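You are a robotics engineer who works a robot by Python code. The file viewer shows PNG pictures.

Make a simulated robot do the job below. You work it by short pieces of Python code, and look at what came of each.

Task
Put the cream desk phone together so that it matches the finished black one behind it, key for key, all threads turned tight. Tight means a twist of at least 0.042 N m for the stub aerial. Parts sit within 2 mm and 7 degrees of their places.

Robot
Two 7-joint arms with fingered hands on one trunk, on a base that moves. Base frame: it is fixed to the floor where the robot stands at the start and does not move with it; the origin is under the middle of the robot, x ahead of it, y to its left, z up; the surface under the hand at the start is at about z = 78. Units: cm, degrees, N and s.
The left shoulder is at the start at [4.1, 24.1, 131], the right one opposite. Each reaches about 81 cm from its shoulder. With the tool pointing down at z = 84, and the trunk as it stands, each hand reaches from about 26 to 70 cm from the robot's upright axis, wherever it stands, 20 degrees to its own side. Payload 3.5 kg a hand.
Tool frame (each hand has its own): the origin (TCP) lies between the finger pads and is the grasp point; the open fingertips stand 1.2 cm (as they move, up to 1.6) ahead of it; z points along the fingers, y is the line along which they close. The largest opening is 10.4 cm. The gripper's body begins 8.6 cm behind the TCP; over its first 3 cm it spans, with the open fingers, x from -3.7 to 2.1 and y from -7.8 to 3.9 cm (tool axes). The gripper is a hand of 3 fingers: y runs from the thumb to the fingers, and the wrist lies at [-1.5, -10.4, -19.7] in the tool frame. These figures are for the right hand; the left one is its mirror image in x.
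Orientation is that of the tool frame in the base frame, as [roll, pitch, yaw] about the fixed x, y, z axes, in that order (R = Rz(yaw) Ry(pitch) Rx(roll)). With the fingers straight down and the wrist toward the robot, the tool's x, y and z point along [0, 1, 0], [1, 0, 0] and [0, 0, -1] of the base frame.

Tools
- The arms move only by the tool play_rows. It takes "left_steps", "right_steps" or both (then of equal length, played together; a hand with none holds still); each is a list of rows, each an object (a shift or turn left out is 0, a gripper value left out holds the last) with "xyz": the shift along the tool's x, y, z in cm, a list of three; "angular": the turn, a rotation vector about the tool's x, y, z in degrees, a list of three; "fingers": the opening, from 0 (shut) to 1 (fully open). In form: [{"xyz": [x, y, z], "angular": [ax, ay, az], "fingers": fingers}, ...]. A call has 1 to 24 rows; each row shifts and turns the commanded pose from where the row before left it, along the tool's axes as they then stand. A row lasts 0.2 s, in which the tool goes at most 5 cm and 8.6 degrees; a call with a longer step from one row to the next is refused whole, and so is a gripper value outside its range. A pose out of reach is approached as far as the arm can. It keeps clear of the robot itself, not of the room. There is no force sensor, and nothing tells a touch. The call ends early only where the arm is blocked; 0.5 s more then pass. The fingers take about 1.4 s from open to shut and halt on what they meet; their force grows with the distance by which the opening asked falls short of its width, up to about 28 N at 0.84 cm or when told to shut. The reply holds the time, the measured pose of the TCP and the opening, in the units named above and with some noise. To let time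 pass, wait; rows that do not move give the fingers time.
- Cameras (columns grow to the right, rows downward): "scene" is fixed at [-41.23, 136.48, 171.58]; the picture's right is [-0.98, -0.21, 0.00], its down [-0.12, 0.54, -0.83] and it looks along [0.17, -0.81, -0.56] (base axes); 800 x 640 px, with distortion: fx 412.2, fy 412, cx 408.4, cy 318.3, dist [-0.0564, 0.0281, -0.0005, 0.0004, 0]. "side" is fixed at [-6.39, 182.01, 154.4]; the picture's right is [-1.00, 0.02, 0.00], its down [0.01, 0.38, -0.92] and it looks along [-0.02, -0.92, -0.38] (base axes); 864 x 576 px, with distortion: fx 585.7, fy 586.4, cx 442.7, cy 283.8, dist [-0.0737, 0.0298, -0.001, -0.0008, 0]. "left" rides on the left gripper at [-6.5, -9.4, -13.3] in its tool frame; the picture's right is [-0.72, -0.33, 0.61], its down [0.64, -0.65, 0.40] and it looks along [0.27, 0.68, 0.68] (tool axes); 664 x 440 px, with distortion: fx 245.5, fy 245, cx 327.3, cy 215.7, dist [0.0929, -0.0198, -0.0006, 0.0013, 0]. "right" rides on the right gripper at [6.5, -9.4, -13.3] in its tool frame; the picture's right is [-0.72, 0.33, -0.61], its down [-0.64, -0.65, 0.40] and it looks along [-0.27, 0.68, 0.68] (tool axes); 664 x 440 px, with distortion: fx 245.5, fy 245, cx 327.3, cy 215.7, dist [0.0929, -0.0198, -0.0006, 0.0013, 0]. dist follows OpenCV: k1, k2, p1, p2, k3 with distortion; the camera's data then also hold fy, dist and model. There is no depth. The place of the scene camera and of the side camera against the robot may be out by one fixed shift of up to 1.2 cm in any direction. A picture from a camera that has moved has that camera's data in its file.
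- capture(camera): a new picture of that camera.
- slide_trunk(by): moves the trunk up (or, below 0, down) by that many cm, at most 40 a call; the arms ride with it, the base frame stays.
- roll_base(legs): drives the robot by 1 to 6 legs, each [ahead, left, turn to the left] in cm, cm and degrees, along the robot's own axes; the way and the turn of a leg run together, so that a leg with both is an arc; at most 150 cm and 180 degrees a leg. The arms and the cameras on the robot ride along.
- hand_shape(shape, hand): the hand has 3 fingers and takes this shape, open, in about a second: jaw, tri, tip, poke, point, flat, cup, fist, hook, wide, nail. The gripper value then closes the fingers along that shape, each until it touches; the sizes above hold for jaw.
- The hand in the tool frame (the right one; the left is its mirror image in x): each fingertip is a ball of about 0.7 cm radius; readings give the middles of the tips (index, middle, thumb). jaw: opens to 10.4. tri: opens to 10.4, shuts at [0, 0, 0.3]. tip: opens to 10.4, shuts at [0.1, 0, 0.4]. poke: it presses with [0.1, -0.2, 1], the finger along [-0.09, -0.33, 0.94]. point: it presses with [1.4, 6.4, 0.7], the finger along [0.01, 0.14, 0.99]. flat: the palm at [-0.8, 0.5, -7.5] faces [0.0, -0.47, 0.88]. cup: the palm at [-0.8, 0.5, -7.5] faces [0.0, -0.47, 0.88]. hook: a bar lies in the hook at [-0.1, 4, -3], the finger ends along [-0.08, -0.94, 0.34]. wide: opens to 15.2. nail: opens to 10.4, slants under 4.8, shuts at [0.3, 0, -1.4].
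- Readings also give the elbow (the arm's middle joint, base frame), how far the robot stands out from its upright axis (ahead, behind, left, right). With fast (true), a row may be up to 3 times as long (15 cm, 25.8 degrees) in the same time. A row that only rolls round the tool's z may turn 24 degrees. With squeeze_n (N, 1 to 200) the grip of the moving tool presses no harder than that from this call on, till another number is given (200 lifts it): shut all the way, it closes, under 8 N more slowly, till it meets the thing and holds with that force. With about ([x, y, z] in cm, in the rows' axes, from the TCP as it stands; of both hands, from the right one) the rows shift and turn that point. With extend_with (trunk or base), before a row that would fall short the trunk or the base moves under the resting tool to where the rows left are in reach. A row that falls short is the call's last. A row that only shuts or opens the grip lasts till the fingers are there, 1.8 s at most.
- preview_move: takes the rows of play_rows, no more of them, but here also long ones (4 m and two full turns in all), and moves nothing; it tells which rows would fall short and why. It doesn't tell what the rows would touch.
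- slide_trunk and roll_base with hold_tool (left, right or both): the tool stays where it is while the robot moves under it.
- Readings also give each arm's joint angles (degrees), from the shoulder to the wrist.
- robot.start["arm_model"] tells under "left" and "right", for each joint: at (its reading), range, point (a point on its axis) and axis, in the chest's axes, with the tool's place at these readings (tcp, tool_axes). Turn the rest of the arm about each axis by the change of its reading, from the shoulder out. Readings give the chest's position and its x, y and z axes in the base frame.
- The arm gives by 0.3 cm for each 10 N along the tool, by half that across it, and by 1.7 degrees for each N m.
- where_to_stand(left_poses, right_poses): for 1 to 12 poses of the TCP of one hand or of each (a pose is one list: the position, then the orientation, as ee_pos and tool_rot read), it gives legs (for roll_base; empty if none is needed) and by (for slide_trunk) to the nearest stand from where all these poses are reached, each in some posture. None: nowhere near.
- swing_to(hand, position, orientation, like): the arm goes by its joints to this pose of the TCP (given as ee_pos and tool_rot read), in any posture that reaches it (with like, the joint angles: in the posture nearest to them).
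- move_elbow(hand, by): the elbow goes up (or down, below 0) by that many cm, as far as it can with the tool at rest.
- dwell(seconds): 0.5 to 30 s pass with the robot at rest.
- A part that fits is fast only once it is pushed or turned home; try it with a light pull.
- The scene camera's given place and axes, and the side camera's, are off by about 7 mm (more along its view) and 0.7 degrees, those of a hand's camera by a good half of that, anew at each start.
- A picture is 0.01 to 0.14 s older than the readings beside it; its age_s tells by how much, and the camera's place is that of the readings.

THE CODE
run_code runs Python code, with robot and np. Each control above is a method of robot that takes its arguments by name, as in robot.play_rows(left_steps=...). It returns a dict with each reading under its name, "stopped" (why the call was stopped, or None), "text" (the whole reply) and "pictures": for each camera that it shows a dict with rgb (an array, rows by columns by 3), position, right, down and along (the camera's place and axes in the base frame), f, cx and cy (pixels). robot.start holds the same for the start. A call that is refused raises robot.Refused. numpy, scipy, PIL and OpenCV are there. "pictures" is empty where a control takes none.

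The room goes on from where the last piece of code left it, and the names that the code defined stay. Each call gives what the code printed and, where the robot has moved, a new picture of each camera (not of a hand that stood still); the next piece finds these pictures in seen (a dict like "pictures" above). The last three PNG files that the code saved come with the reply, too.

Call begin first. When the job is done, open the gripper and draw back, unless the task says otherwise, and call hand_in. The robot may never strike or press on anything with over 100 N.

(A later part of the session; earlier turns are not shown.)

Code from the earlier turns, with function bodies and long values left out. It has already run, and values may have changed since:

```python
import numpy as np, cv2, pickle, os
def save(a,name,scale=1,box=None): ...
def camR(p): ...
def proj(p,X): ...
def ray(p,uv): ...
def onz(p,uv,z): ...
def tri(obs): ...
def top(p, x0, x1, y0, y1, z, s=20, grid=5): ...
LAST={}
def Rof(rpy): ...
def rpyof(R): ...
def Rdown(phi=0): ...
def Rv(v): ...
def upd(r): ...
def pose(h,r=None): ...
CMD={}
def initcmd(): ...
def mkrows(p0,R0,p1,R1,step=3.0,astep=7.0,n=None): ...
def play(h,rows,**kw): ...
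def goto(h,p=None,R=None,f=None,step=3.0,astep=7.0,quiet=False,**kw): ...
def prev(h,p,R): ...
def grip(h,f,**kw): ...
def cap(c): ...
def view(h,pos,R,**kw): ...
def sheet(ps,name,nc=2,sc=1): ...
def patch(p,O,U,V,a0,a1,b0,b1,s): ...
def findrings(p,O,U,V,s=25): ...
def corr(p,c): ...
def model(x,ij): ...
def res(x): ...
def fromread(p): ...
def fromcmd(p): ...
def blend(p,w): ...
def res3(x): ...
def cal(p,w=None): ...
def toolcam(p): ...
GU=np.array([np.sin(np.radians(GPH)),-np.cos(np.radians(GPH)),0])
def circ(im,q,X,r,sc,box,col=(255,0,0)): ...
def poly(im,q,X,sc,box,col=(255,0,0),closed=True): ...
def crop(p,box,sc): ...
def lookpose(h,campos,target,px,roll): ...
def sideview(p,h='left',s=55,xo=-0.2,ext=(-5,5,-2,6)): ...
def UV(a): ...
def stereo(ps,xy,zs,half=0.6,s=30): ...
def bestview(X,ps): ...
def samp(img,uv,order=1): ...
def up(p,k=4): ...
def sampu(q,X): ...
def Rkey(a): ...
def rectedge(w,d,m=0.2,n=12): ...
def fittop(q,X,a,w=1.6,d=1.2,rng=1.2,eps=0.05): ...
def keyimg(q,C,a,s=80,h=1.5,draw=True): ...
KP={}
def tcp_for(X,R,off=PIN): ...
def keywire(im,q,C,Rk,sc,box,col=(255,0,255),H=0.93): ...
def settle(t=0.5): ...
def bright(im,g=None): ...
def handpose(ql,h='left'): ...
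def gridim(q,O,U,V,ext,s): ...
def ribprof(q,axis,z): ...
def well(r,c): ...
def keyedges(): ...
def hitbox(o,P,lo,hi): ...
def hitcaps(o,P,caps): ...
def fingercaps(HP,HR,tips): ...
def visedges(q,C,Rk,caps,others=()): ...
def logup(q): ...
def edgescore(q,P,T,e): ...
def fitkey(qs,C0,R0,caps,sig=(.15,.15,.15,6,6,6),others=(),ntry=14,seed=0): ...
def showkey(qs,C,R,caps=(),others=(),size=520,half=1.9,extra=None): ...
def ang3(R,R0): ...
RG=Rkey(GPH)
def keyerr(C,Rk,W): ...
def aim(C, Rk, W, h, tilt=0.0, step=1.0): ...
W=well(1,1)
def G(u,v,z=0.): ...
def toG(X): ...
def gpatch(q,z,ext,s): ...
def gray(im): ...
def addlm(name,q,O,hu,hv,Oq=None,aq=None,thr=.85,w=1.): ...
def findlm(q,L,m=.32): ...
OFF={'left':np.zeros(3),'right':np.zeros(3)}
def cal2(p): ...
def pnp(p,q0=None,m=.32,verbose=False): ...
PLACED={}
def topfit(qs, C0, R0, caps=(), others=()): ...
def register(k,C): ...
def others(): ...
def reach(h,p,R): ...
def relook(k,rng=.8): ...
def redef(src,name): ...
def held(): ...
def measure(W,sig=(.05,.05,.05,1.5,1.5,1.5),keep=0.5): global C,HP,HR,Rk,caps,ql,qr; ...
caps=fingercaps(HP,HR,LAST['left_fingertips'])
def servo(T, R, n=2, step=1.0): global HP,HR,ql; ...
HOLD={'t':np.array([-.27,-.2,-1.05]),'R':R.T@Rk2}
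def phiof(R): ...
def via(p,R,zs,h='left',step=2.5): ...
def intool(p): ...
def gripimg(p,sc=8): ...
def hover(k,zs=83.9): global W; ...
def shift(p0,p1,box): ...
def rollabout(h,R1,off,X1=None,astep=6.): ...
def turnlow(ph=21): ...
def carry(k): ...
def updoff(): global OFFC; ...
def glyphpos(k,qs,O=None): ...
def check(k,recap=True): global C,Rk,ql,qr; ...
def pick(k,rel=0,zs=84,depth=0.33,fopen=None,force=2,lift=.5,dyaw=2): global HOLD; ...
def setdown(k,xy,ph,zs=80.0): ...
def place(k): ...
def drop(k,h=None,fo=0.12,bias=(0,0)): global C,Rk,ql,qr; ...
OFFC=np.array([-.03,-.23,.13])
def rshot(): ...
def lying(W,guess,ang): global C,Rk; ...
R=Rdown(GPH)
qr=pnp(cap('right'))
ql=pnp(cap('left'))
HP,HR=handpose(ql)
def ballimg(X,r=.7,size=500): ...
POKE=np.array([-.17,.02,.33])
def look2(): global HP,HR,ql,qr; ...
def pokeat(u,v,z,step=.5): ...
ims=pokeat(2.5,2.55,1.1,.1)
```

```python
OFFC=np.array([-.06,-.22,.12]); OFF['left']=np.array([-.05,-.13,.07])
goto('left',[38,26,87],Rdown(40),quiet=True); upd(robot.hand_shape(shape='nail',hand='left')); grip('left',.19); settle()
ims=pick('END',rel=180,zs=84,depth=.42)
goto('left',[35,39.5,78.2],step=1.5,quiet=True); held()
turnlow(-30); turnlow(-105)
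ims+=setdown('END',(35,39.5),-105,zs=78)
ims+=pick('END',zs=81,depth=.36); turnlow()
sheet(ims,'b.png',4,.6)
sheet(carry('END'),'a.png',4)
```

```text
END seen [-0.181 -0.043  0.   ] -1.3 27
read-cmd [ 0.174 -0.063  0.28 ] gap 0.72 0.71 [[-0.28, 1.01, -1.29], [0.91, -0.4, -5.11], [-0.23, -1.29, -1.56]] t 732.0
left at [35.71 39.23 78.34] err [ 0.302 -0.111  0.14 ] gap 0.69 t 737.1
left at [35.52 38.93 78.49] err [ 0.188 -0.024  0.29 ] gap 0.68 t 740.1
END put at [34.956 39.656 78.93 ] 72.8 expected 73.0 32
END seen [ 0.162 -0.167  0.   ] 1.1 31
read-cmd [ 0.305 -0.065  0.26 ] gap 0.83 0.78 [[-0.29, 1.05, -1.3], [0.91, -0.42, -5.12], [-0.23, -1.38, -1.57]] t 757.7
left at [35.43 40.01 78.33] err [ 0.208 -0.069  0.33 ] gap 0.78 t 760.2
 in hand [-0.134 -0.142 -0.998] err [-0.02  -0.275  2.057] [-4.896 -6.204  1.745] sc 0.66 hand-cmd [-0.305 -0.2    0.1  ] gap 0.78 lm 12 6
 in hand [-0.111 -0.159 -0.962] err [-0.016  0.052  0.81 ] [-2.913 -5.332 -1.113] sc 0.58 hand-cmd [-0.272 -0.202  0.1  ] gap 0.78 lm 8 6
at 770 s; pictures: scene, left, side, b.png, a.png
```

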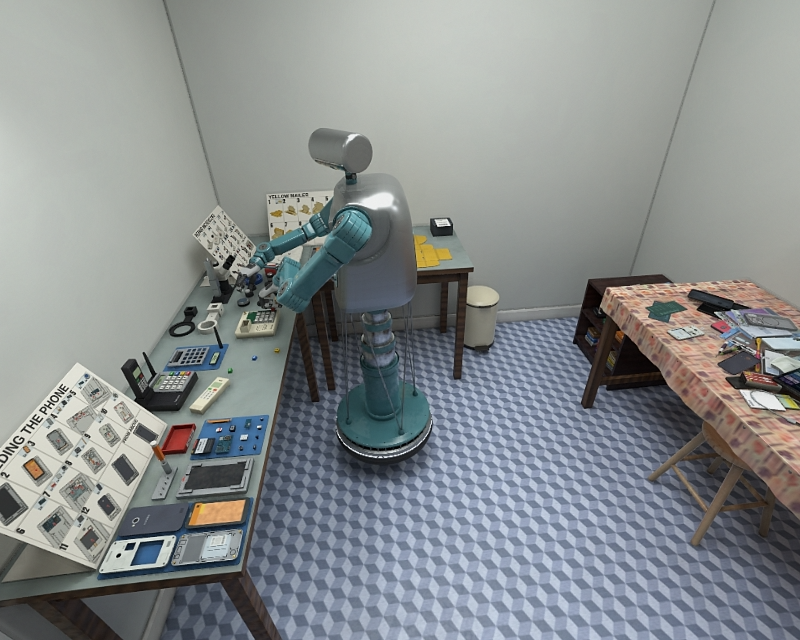

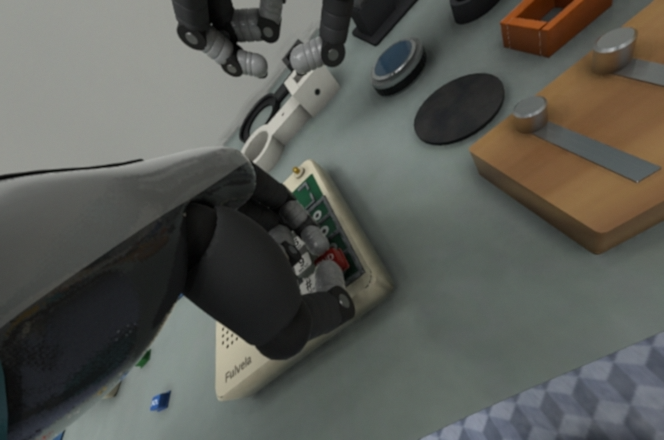

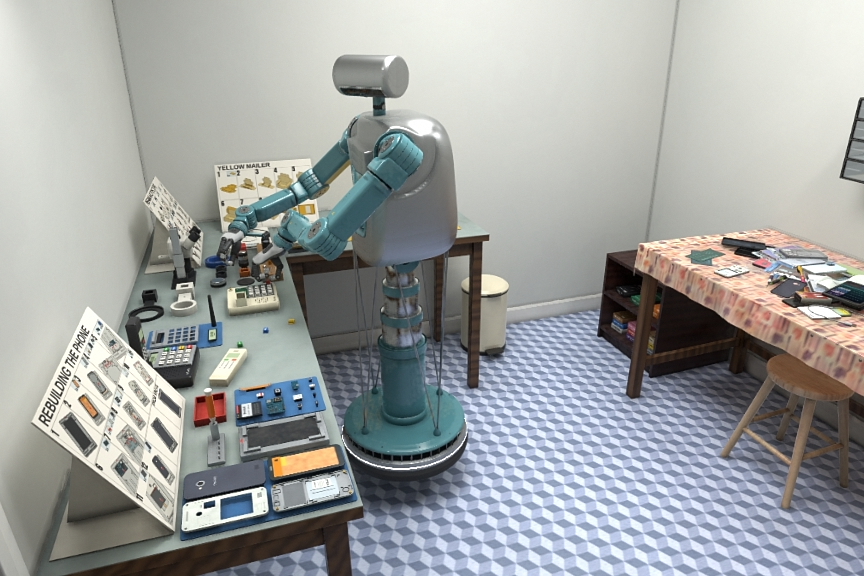

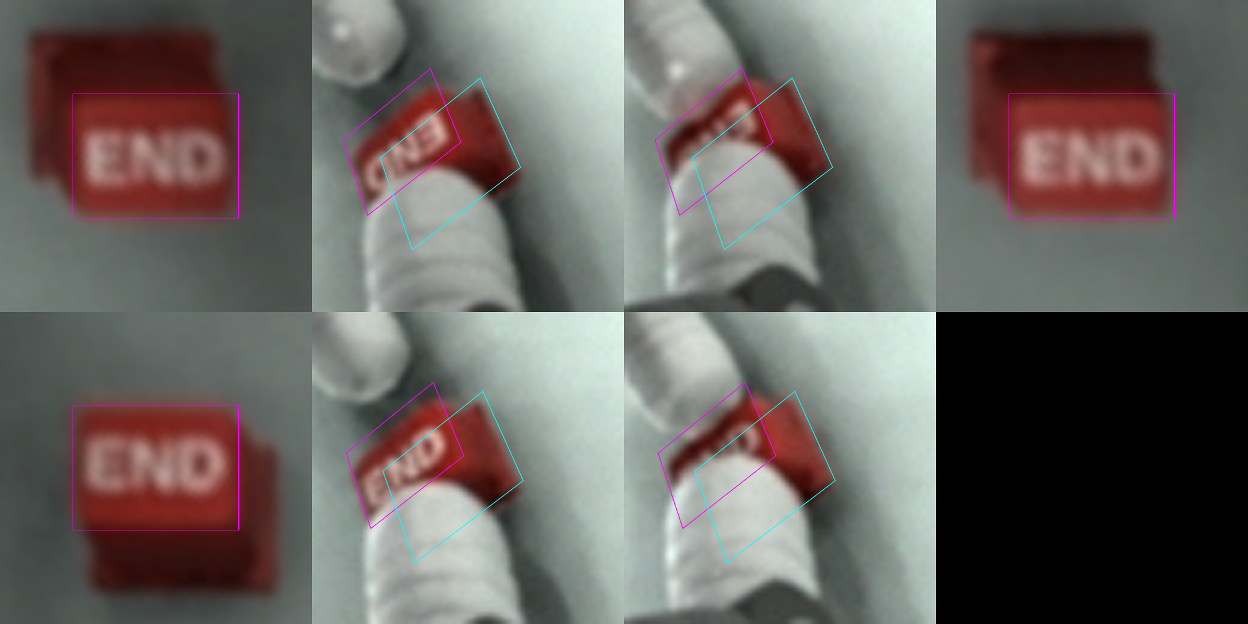

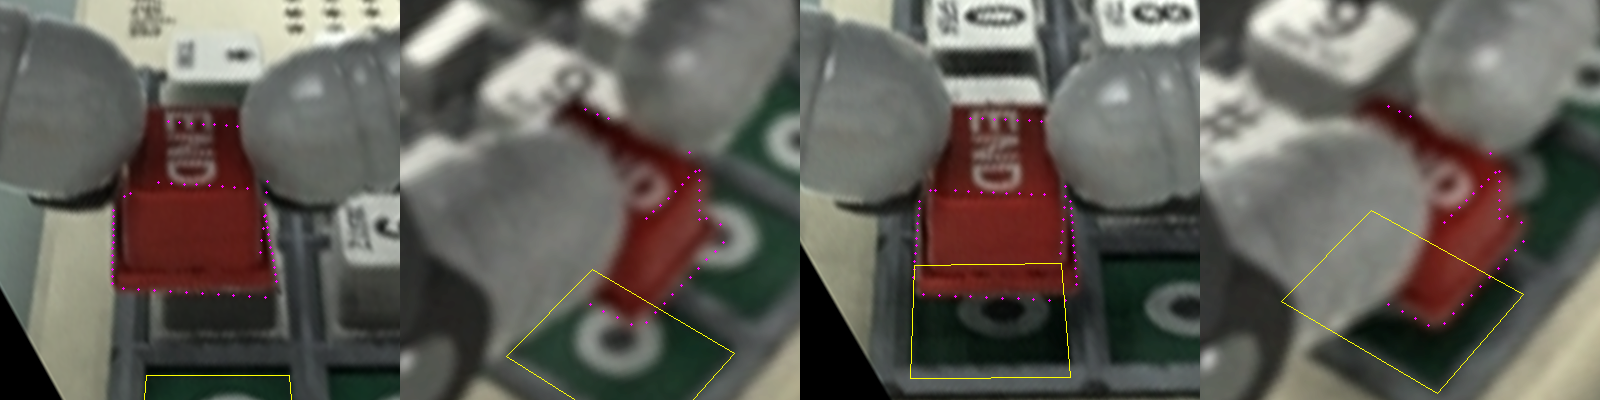

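```python
HP,HR=handpose(ql); ims=[]
for t0,sg in (([-.2,-.15,-1.12],(.06,.06,.06,2,2,3)),([-.25,-.15,-1.2],(.06,.06,.06,2,2,3))):
    C,Rk,sc=fitkey([qr,ql],HP+HR@t0,RG,caps,sig=sg,others=others(),ntry=24); print(HR.T@(C-HP),*keyerr(C,Rk,W),sc)
    ims+=showkey([qr,ql],C,Rk,caps,others(),size=600,half=1.5)
sheet(ims,'a.png'); print(toG(qr['position']),qr['rms'],ql['rms'])
```

```text
[-0.227 -0.222 -1.076] [-0.029  0.041  0.92 ] [-0.099  2.209  0.266] 0.62280568984573
[-0.236 -0.231 -1.085] [-0.026  0.043  0.929] [0.51  2.496 0.452] 0.6199635619551884
[19.409 -3.087 11.343] 0.09104821173872642 0.15218826531796628
at 770 s; pictures: a.png
```

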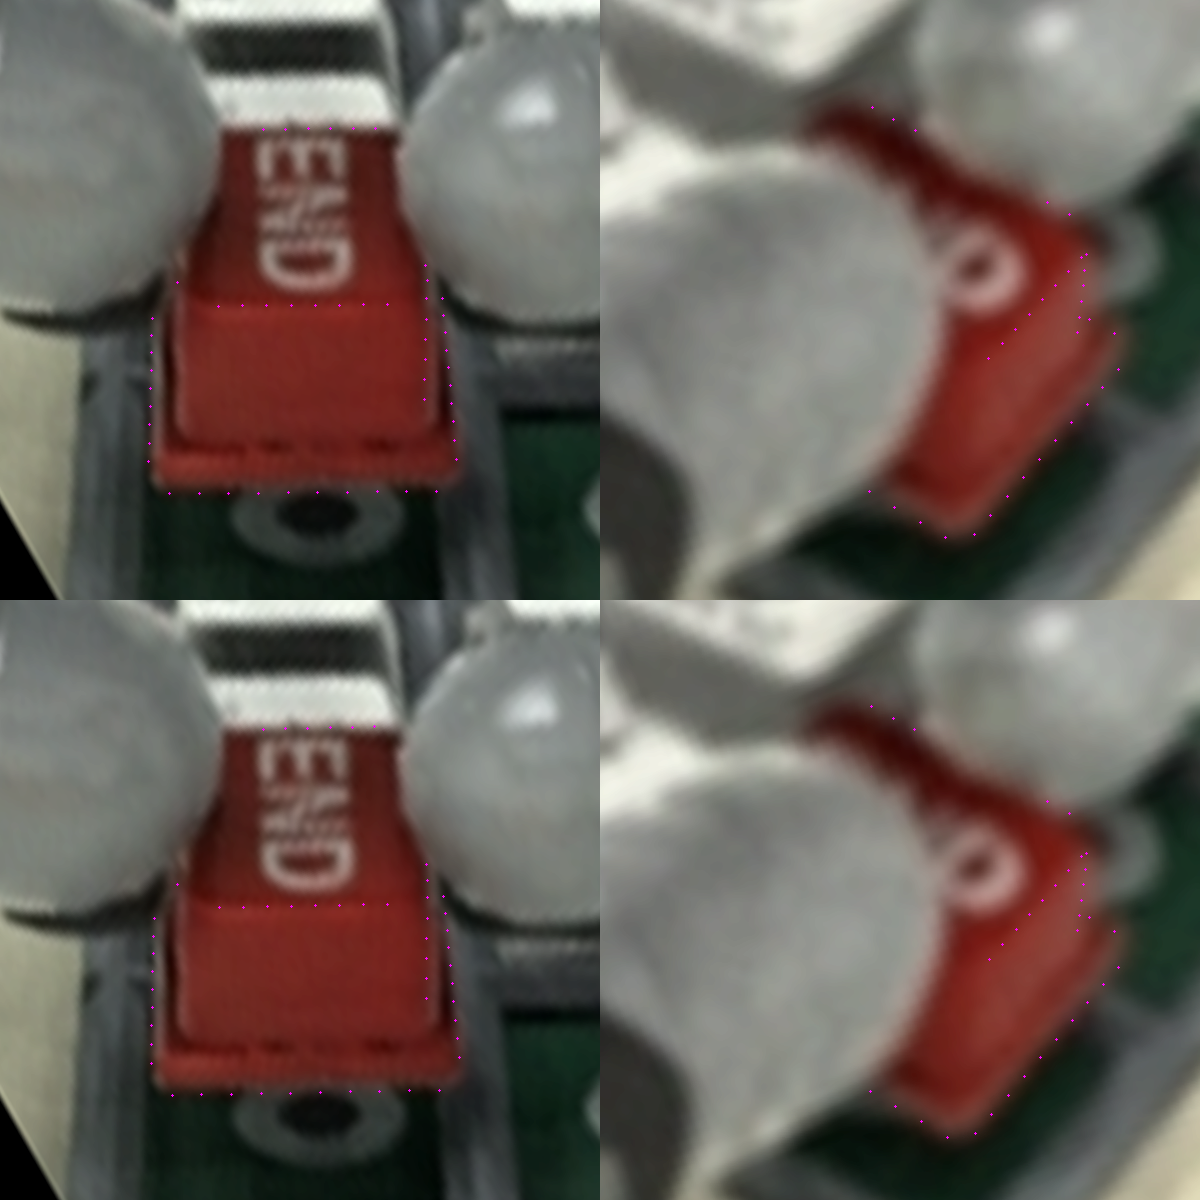

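```python
HOLD['t']=HR.T@(C-HP); HOLD['R']=HR.T@Rk
print(pose('left')[0]-CMD['left'][0])
aim(C,Rk,W,.5); i0=measure(W,keep=.7)
ims=i0+drop('END',h=.2); sheet(ims,'a.png',3)
assert 'END' in PLACED
goto('left',[38,22,85],Rdown(14),quiet=True)
sheet(pick('RDL',zs=83,depth=.33),'b.png',3,.6)
sheet(carry('RDL'),'c.png',4)
```

```text
[-0.322 -0.218  0.026]
 in hand [-0.211 -0.233 -1.052] err [0.057 0.035 0.499] [1.145 2.452 0.424] sc 0.64 hand-cmd [-0.223 -0.27   0.132] gap 0.78 lm 7 5
 in hand [-0.283 -0.235 -1.083] err [0.081 0.037 0.216] [ 0.673 -0.045 -0.328] sc 0.65 hand-cmd [-0.191 -0.239  0.142] gap 0.78 lm 6 5
 release at [0.012 0.039 0.212] [0.73  1.731 0.002]
SEATED END [-0.027  0.023  1.002] edges: [ 0.007 -0.01   0.981] [ 1.586  2.601 -0.094]
RDL seen [-0.127 -0.191  0.   ] -2.5 19
read-cmd [ 0.117 -0.156  0.23 ] gap 0.74 0.78 [[-0.33, 0.98, -1.28], [0.79, -0.37, -5.2], [-0.27, -1.41, -1.48]] t 785.5
 in hand [-0.444 -0.105 -1.304] err [ 0.272 -0.103  2.316] [-4.824 -6.629 -1.899] sc 0.56 hand-cmd [-0.193 -0.138  0.054] gap 0.77 lm 9 10
 in hand [-0.403 -0.041 -1.209] err [-0.131  0.029  0.751] [-4.352 -1.363  3.342] sc 0.56 hand-cmd [-0.224 -0.159  0.059] gap 0.77 lm 8 8
at 794 s; pictures: scene, left, side, a.png, b.png, c.png
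```

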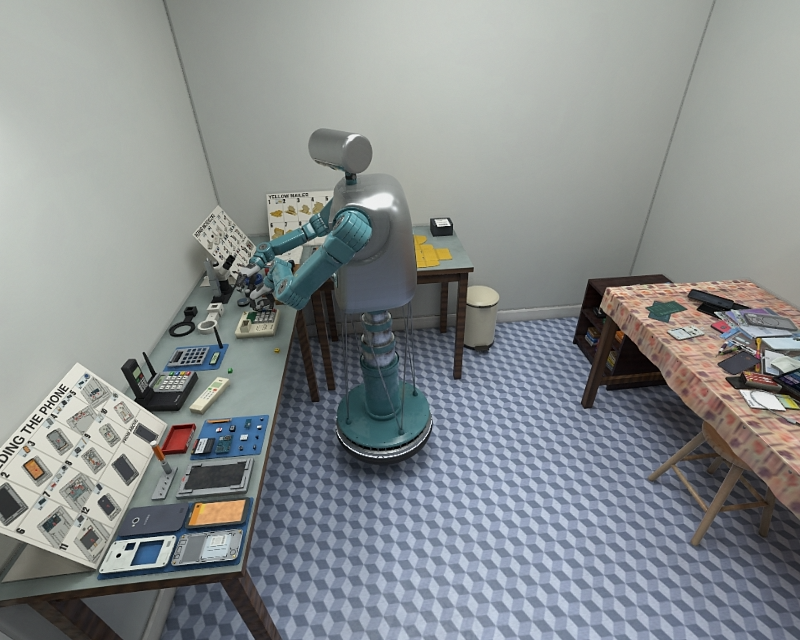

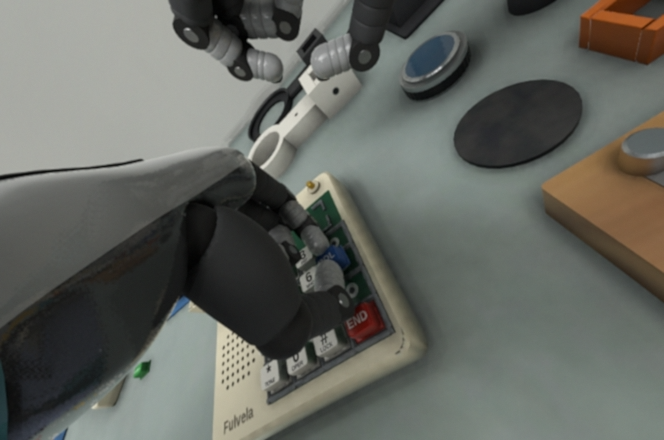

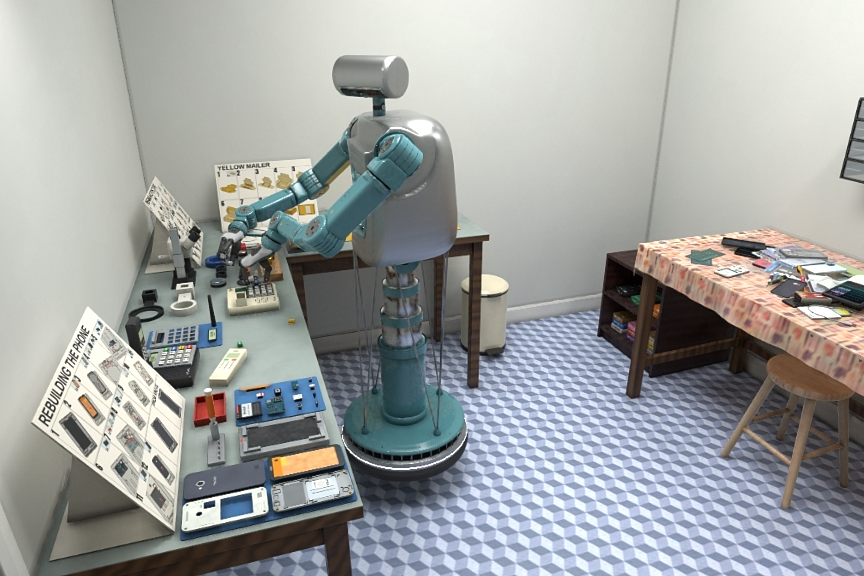

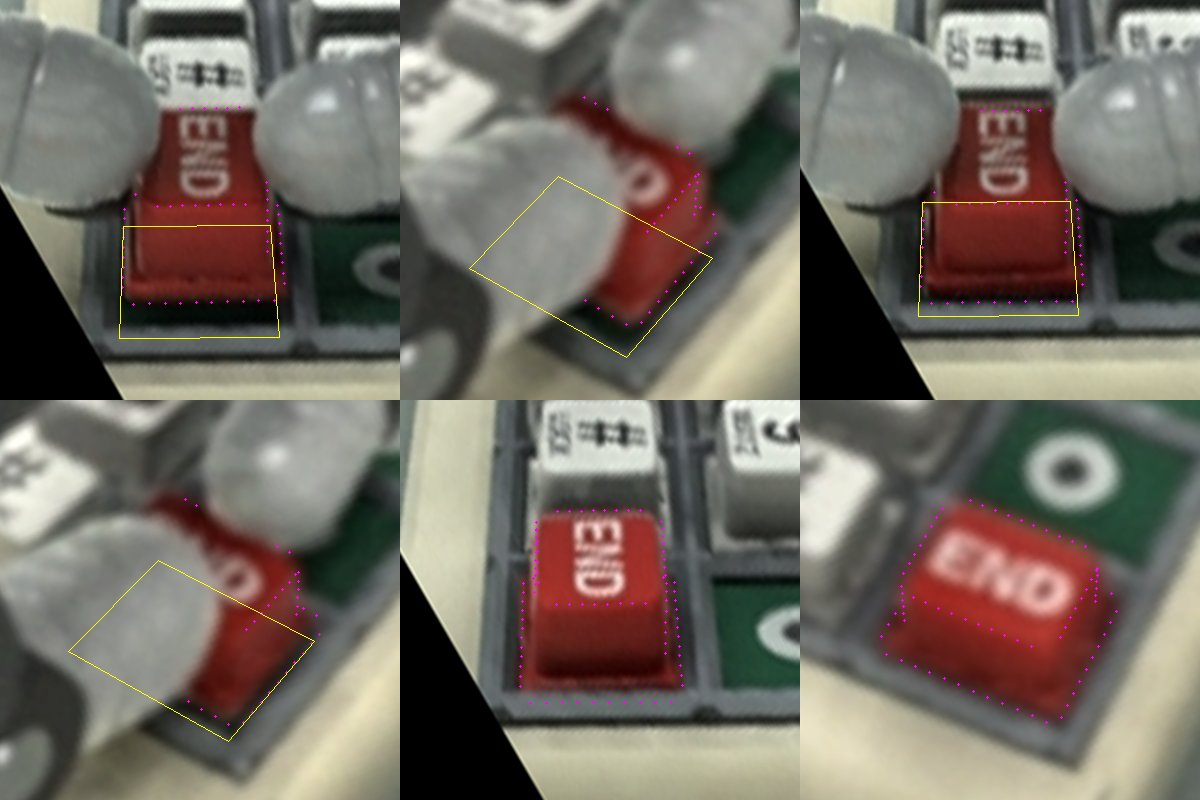

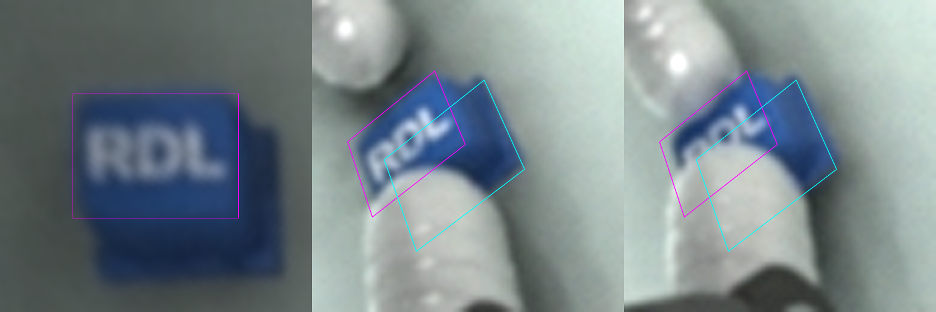

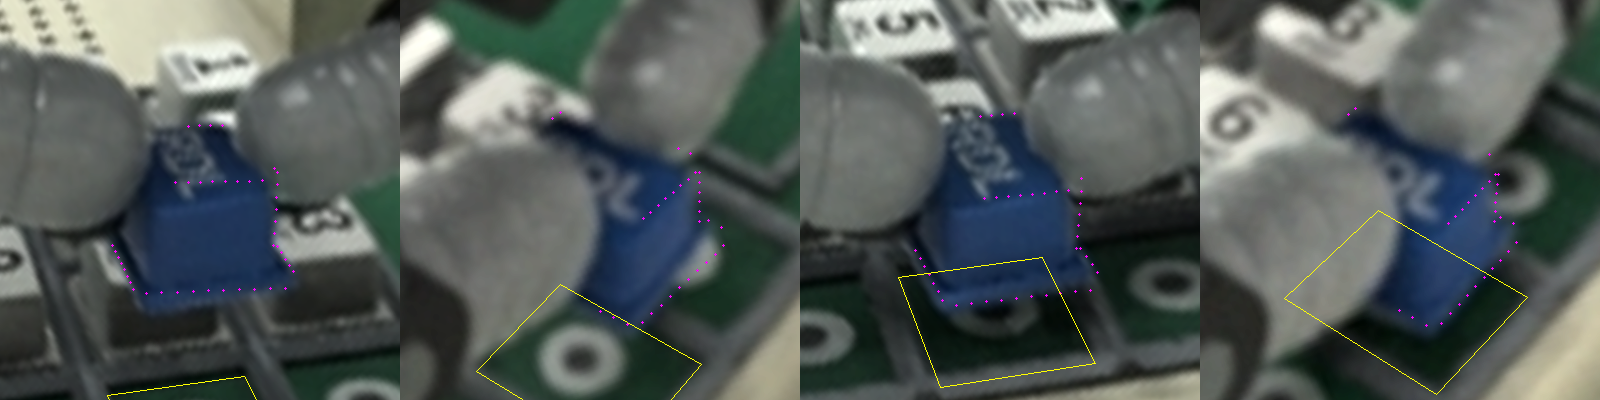

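```python
look2()
caps=fingercaps(HP,HR,LAST['left_fingertips'])
C,Rk,sc=fitkey([qr,ql],HP+HR@[-.35,-.18,-1.15],RG,caps,sig=(.06,.06,.06,2,2,3),others=others(),ntry=24)
print(HR.T@(C-HP),ang3(Rk,RG),sc,keyerr(C,Rk,W))
ims=showkey([qr,ql],C,Rk,caps,others(),size=600)
def rawcrop(q,X,half=1.9,size=600):
    u=proj(q,X); d=np.linalg.norm(X-q['position']); r=q['f']*half/d
    M=np.array([[size/(2*r),0,size/2-u[0]*size/(2*r)],[0,size/(2*r),size/2-u[1]*size/(2*r)]])
    return cv2.warpAffine(q['rgb'],M,(size,size),flags=cv2.INTER_CUBIC)
sheet(ims+[bright(rawcrop(qr,C)),bright(rawcrop(ql,C))],'a.png',2)
```

```text
[-0.386 -0.212 -1.177] [ 3.226 -2.687  1.924] 0.5658307849199996 (array([-0.112, -0.011,  0.727]), array([ 3.226, -2.687,  1.924]))
at 795 s; pictures: scene, side, a.png
```

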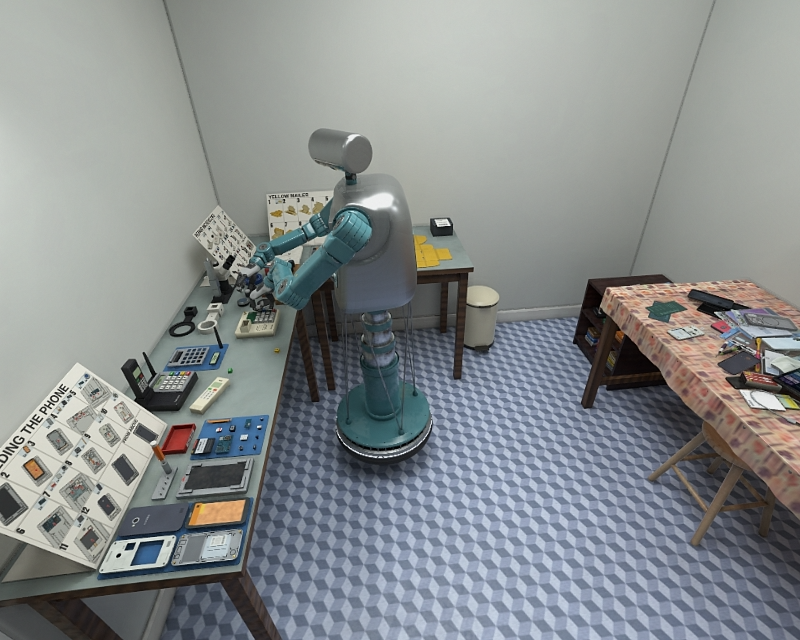

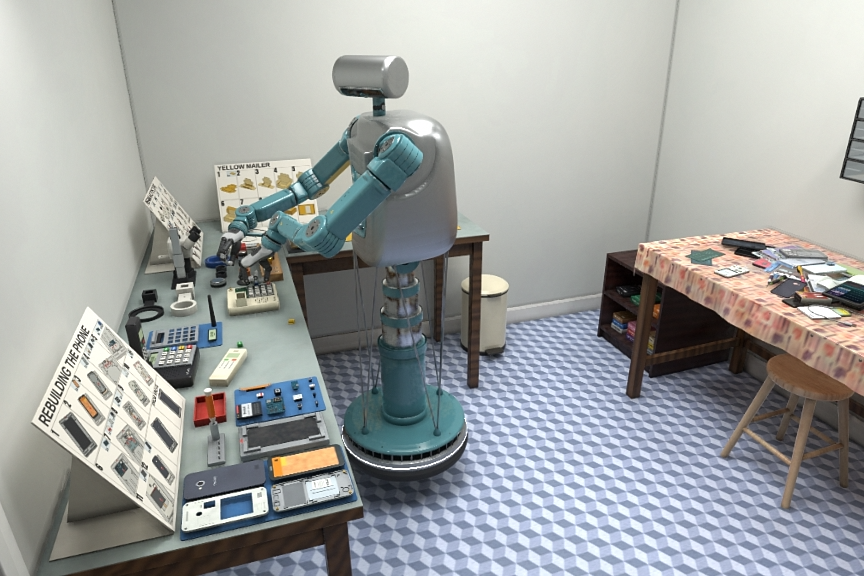

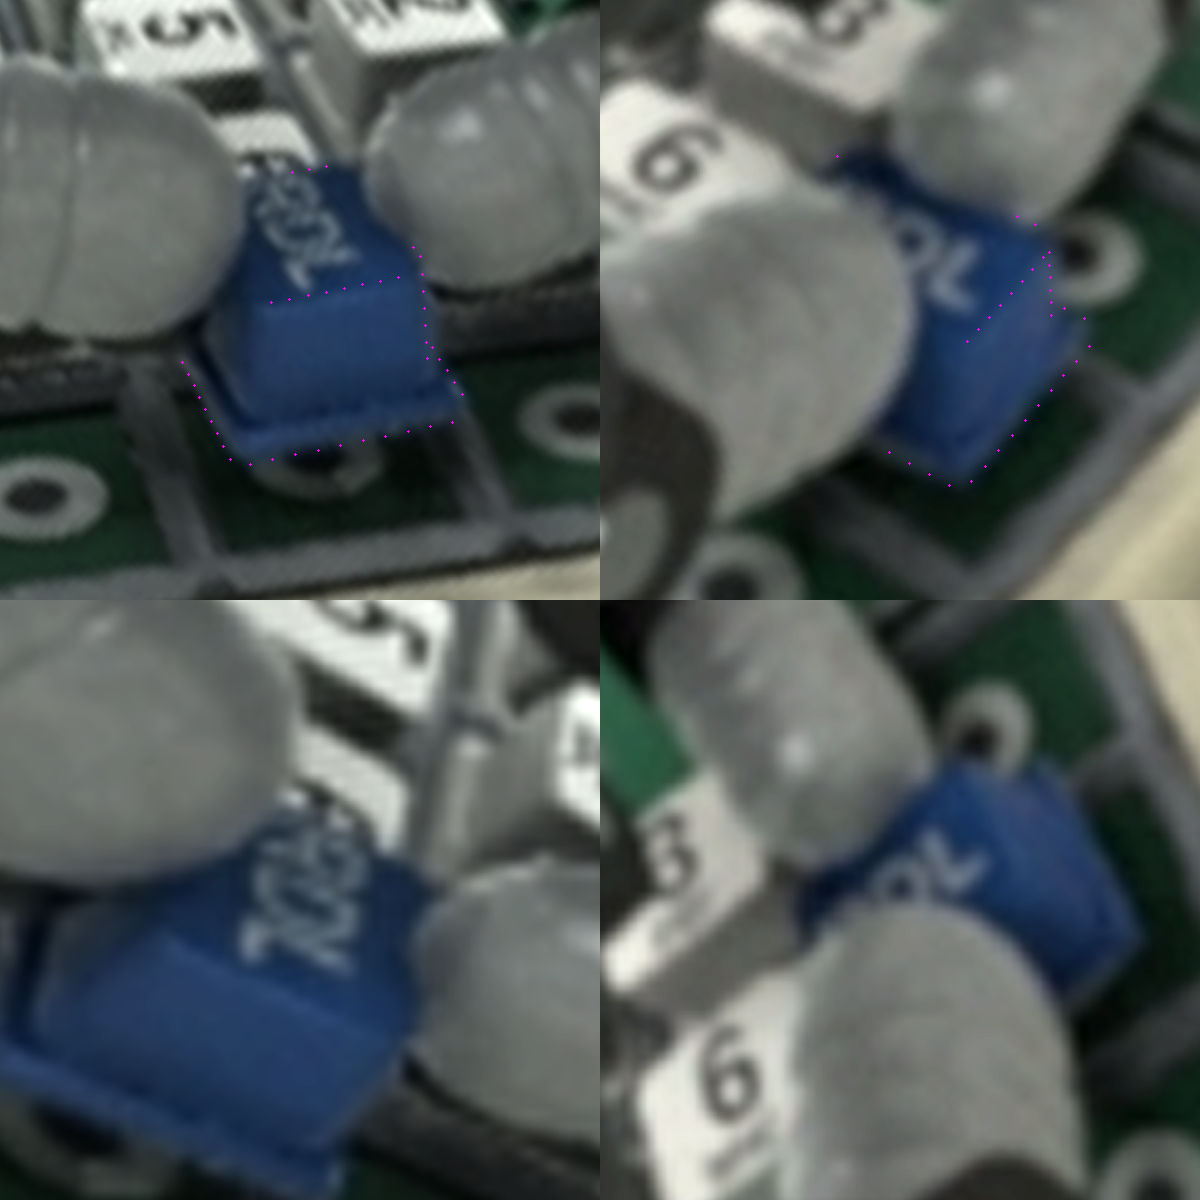

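```python
HOLD['t']=HR.T@(C-HP); HOLD['R']=HR.T@Rk
aim(C,Rk,W,.45); ims=measure(W,keep=.7)
sheet(ims,'a.png',2)
```

```text
in hand [-0.396 -0.198 -1.182] err [-0.024 -0.008  0.421] [ 2.547 -2.192  0.568] sc 0.61 hand-cmd [-0.248 -0.138  0.034] gap 0.77 lm 7 8
at 796 s; pictures: scene, left, side, a.png
```

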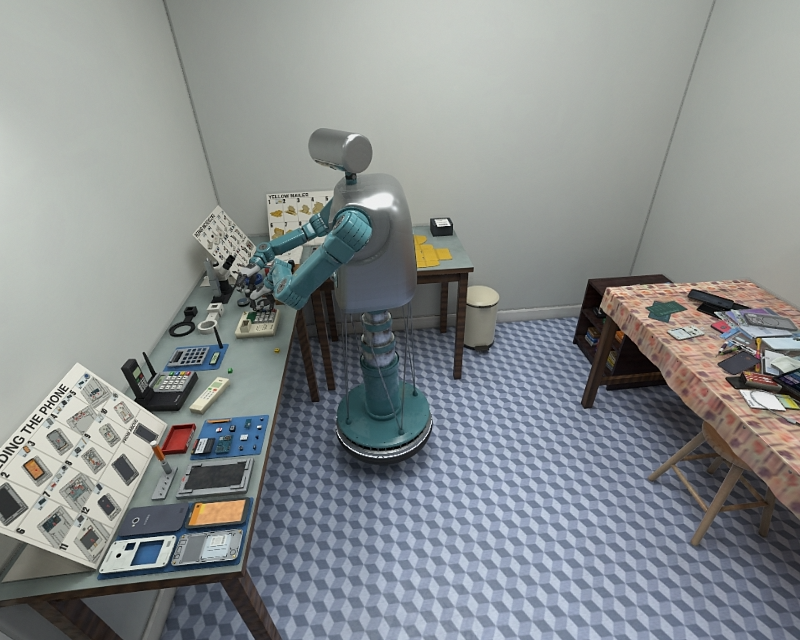

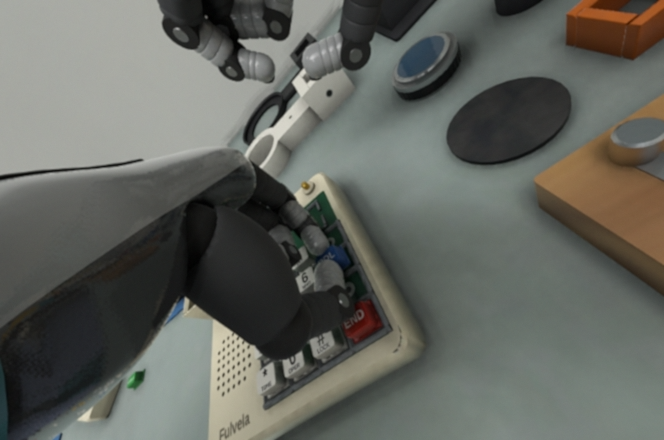

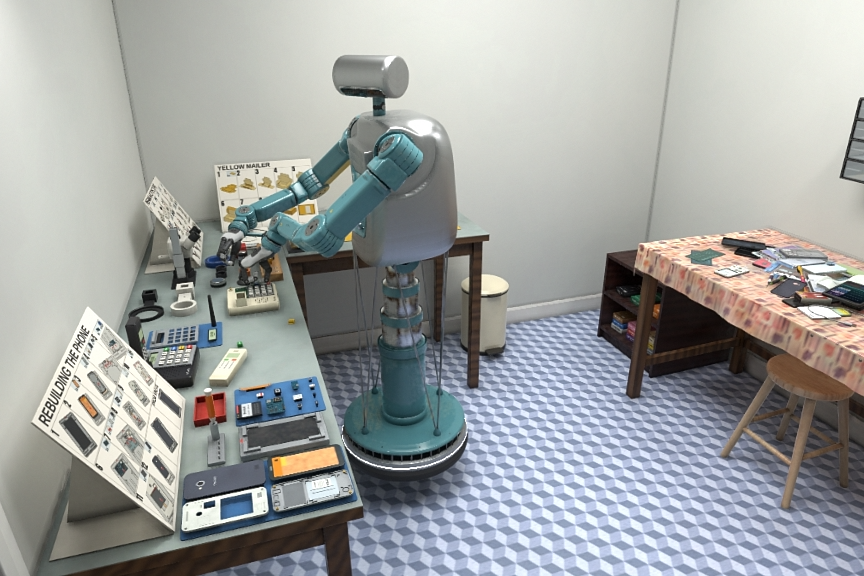

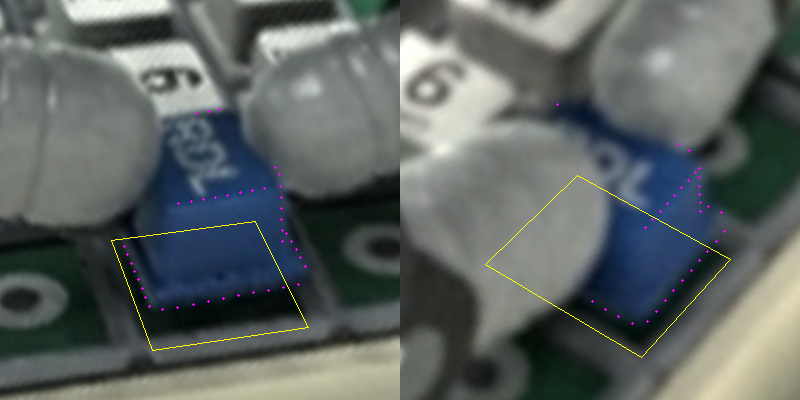

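```python
ims=drop('RDL',h=.2)
sheet(ims,'a.png',2)
```

```text
in hand [-0.422 -0.189 -1.146] err [ 0.13  -0.035  0.201] [ 1.303 -2.569 -0.284] sc 0.54 hand-cmd [-0.242 -0.239  0.068] gap 0.77 lm 8 7
 in hand [-0.488 -0.185 -1.151] err [0.076 0.081 0.21 ] [ 1.138 -0.667  0.622] sc 0.58 hand-cmd [-0.159 -0.185  0.088] gap 0.77 lm 7 6
 in hand [-0.492 -0.183 -1.155] err [0.075 0.069 0.212] [ 0.606 -0.369  0.827] sc 0.59 hand-cmd [-0.114 -0.192  0.099] gap 0.77 lm 7 6
 in hand [-0.496 -0.186 -1.149] err [ 0.056 -0.035  0.195] [ 0.819 -0.406  0.316] sc 0.58 hand-cmd [-0.173 -0.215  0.098] gap 0.77 lm 8 7
 release at [ 0.035 -0.031  0.204] [ 1.391 -1.215  0.294]
SEATED RDL [-0.024 -0.034  1.009] edges: [ 0.039 -0.024  1.015] [ 0.893  0.915 -0.113]
at 803 s; pictures: scene, left, side, a.png
```

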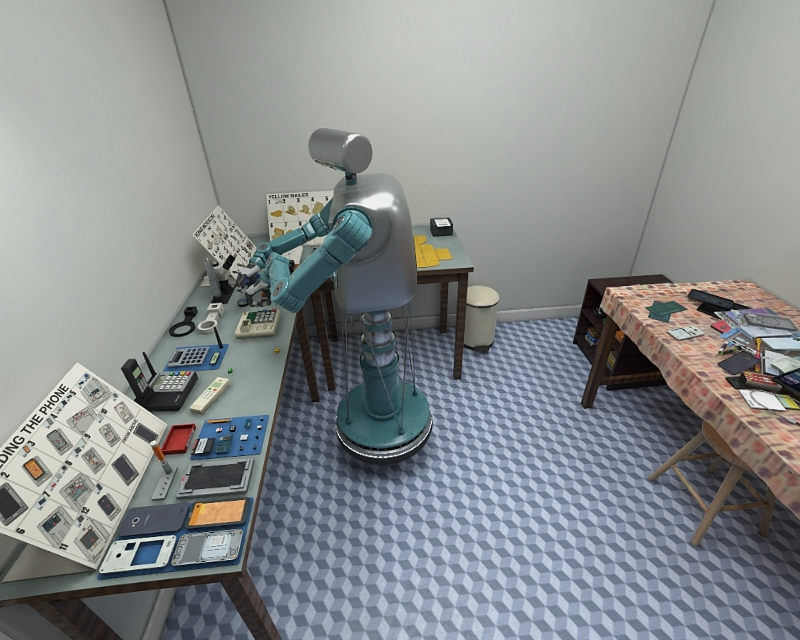

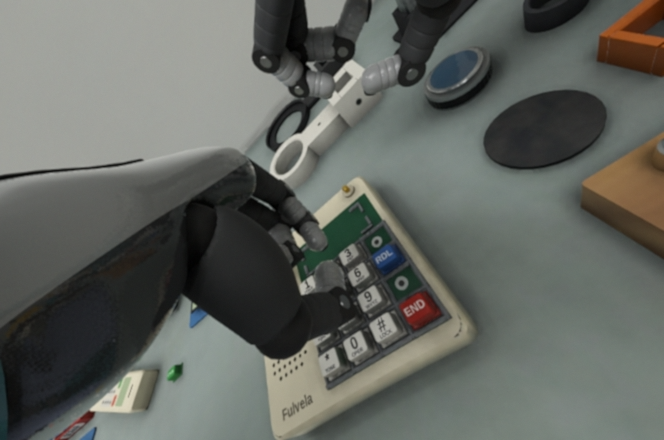

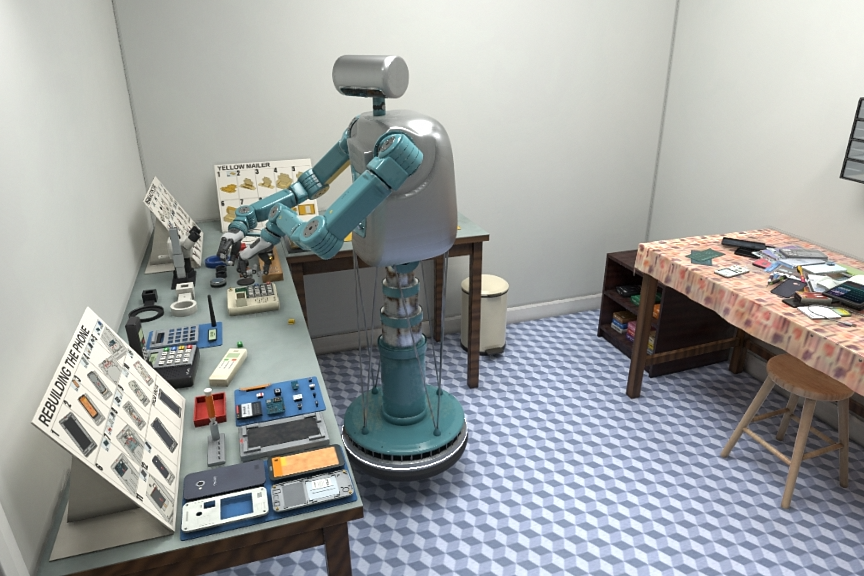

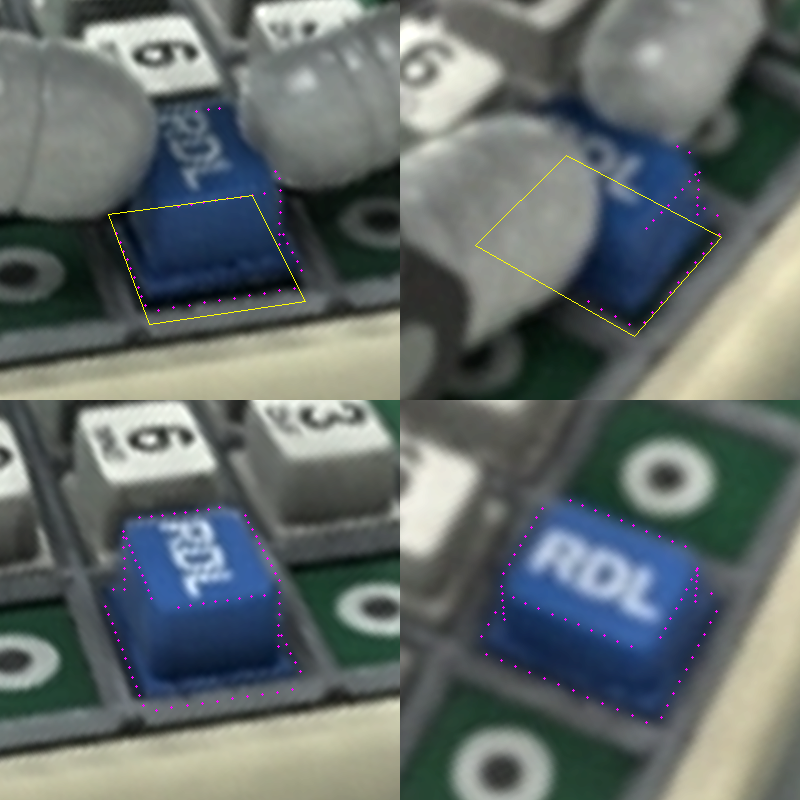

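```python
print(CMD['left'][0], KP['MUTE'])
goto('left',[CMD['left'][0][0],CMD['left'][0][1],85],quiet=True)
ims=pick('MUTE',zs=85,depth=.3)
sheet(ims,'a.png',3)
```

```text
[48.619 10.18  84.701] (array([33.717, 27.784, 78.93 ]), np.float64(90.17916503906226))
MUTE seen [ 0.153 -0.091  0.   ] 2.0 41
read-cmd [-0.029 -0.056  0.2  ] gap 0.79 0.77 [[-0.33, 0.92, -1.31], [0.75, -0.32, -5.14], [-0.18, -1.4, -1.45]] t 813.3
at 813 s; pictures: scene, left, side, a.png
```

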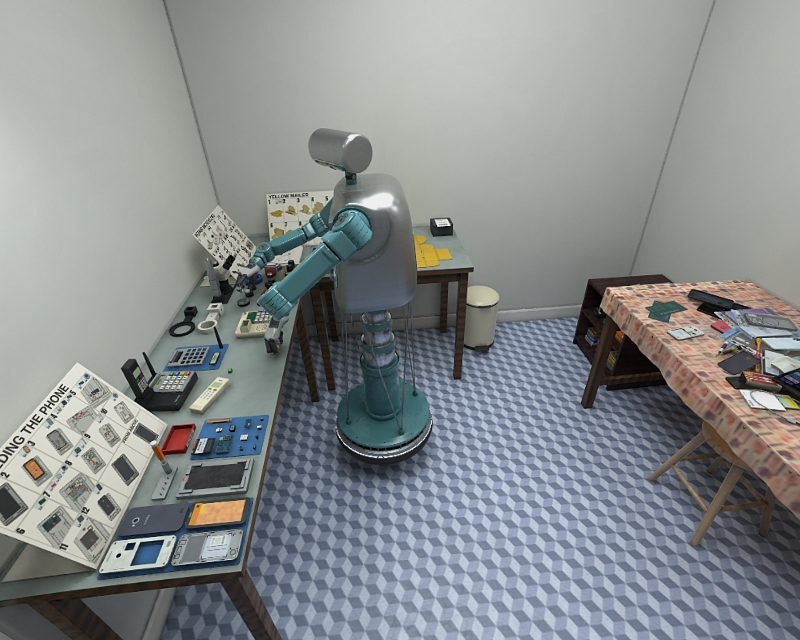

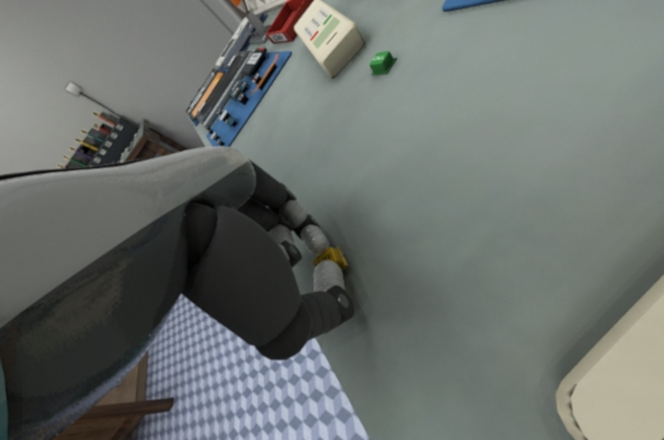

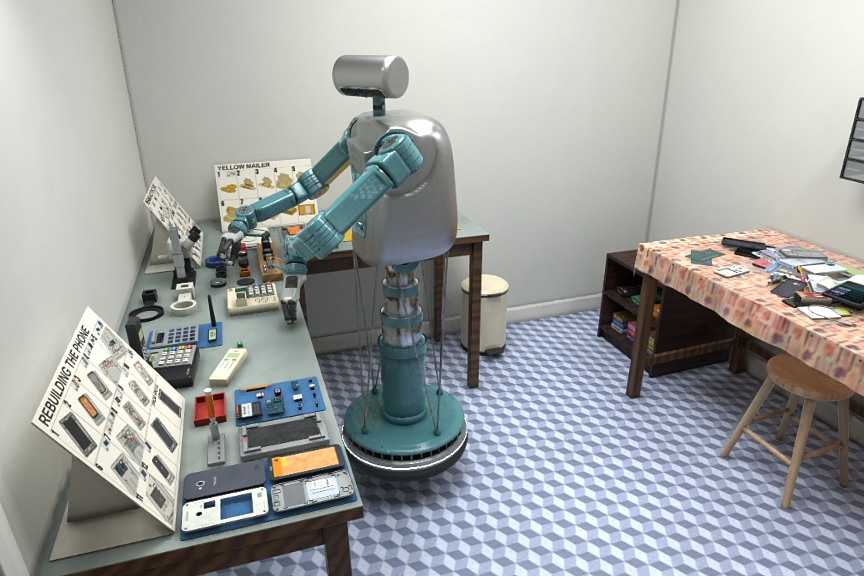

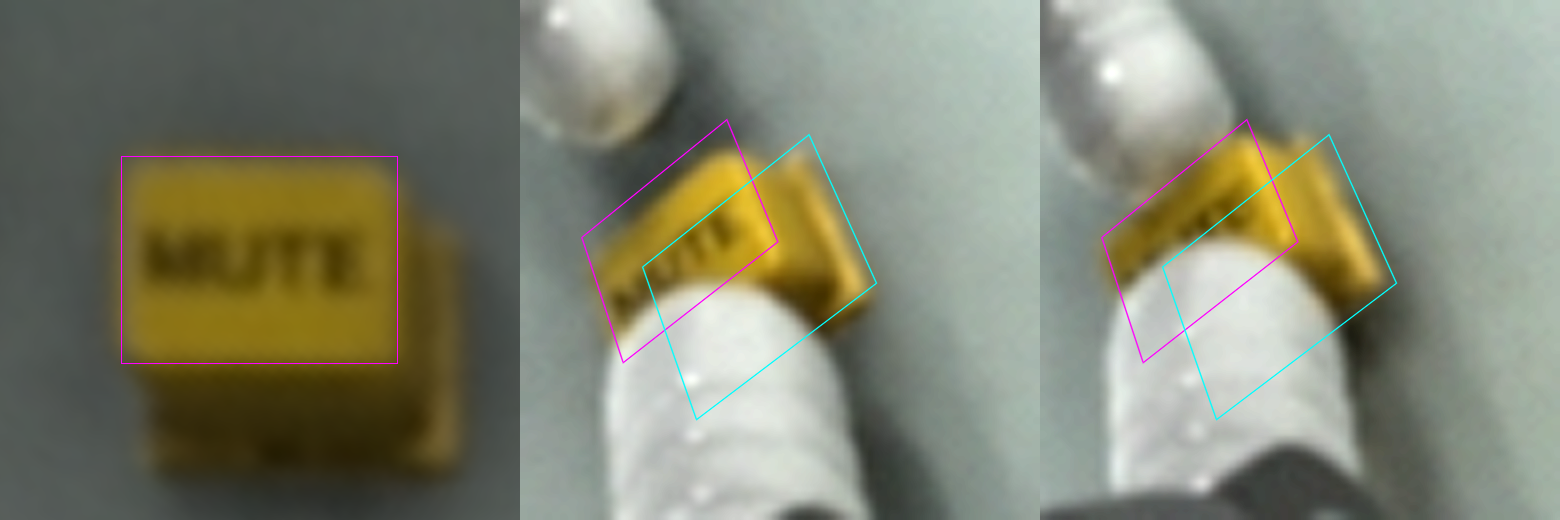

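```python
turnlow(); ims=carry('MUTE')
sheet(ims,'a.png',2)
```

```text
left at [33.99 28.12 78.4 ] err [ 0.02  -0.148  0.34 ] gap 0.77 t 816.4
 in hand [-0.19  -0.144 -1.186] err [-0.157 -0.016  2.186] [ 2.289 -1.482  0.633] sc 0.65 hand-cmd [-0.213 -0.052  0.05 ] gap 0.77 lm 10 8
 in hand [-0.197 -0.163 -1.18 ] err [ 0.072 -0.025  0.888] [ 3.464 -1.747 -2.21 ] sc 0.68 hand-cmd [-0.219 -0.113  0.093] gap 0.77 lm 6 6
at 825 s; pictures: scene, left, side, a.png
```

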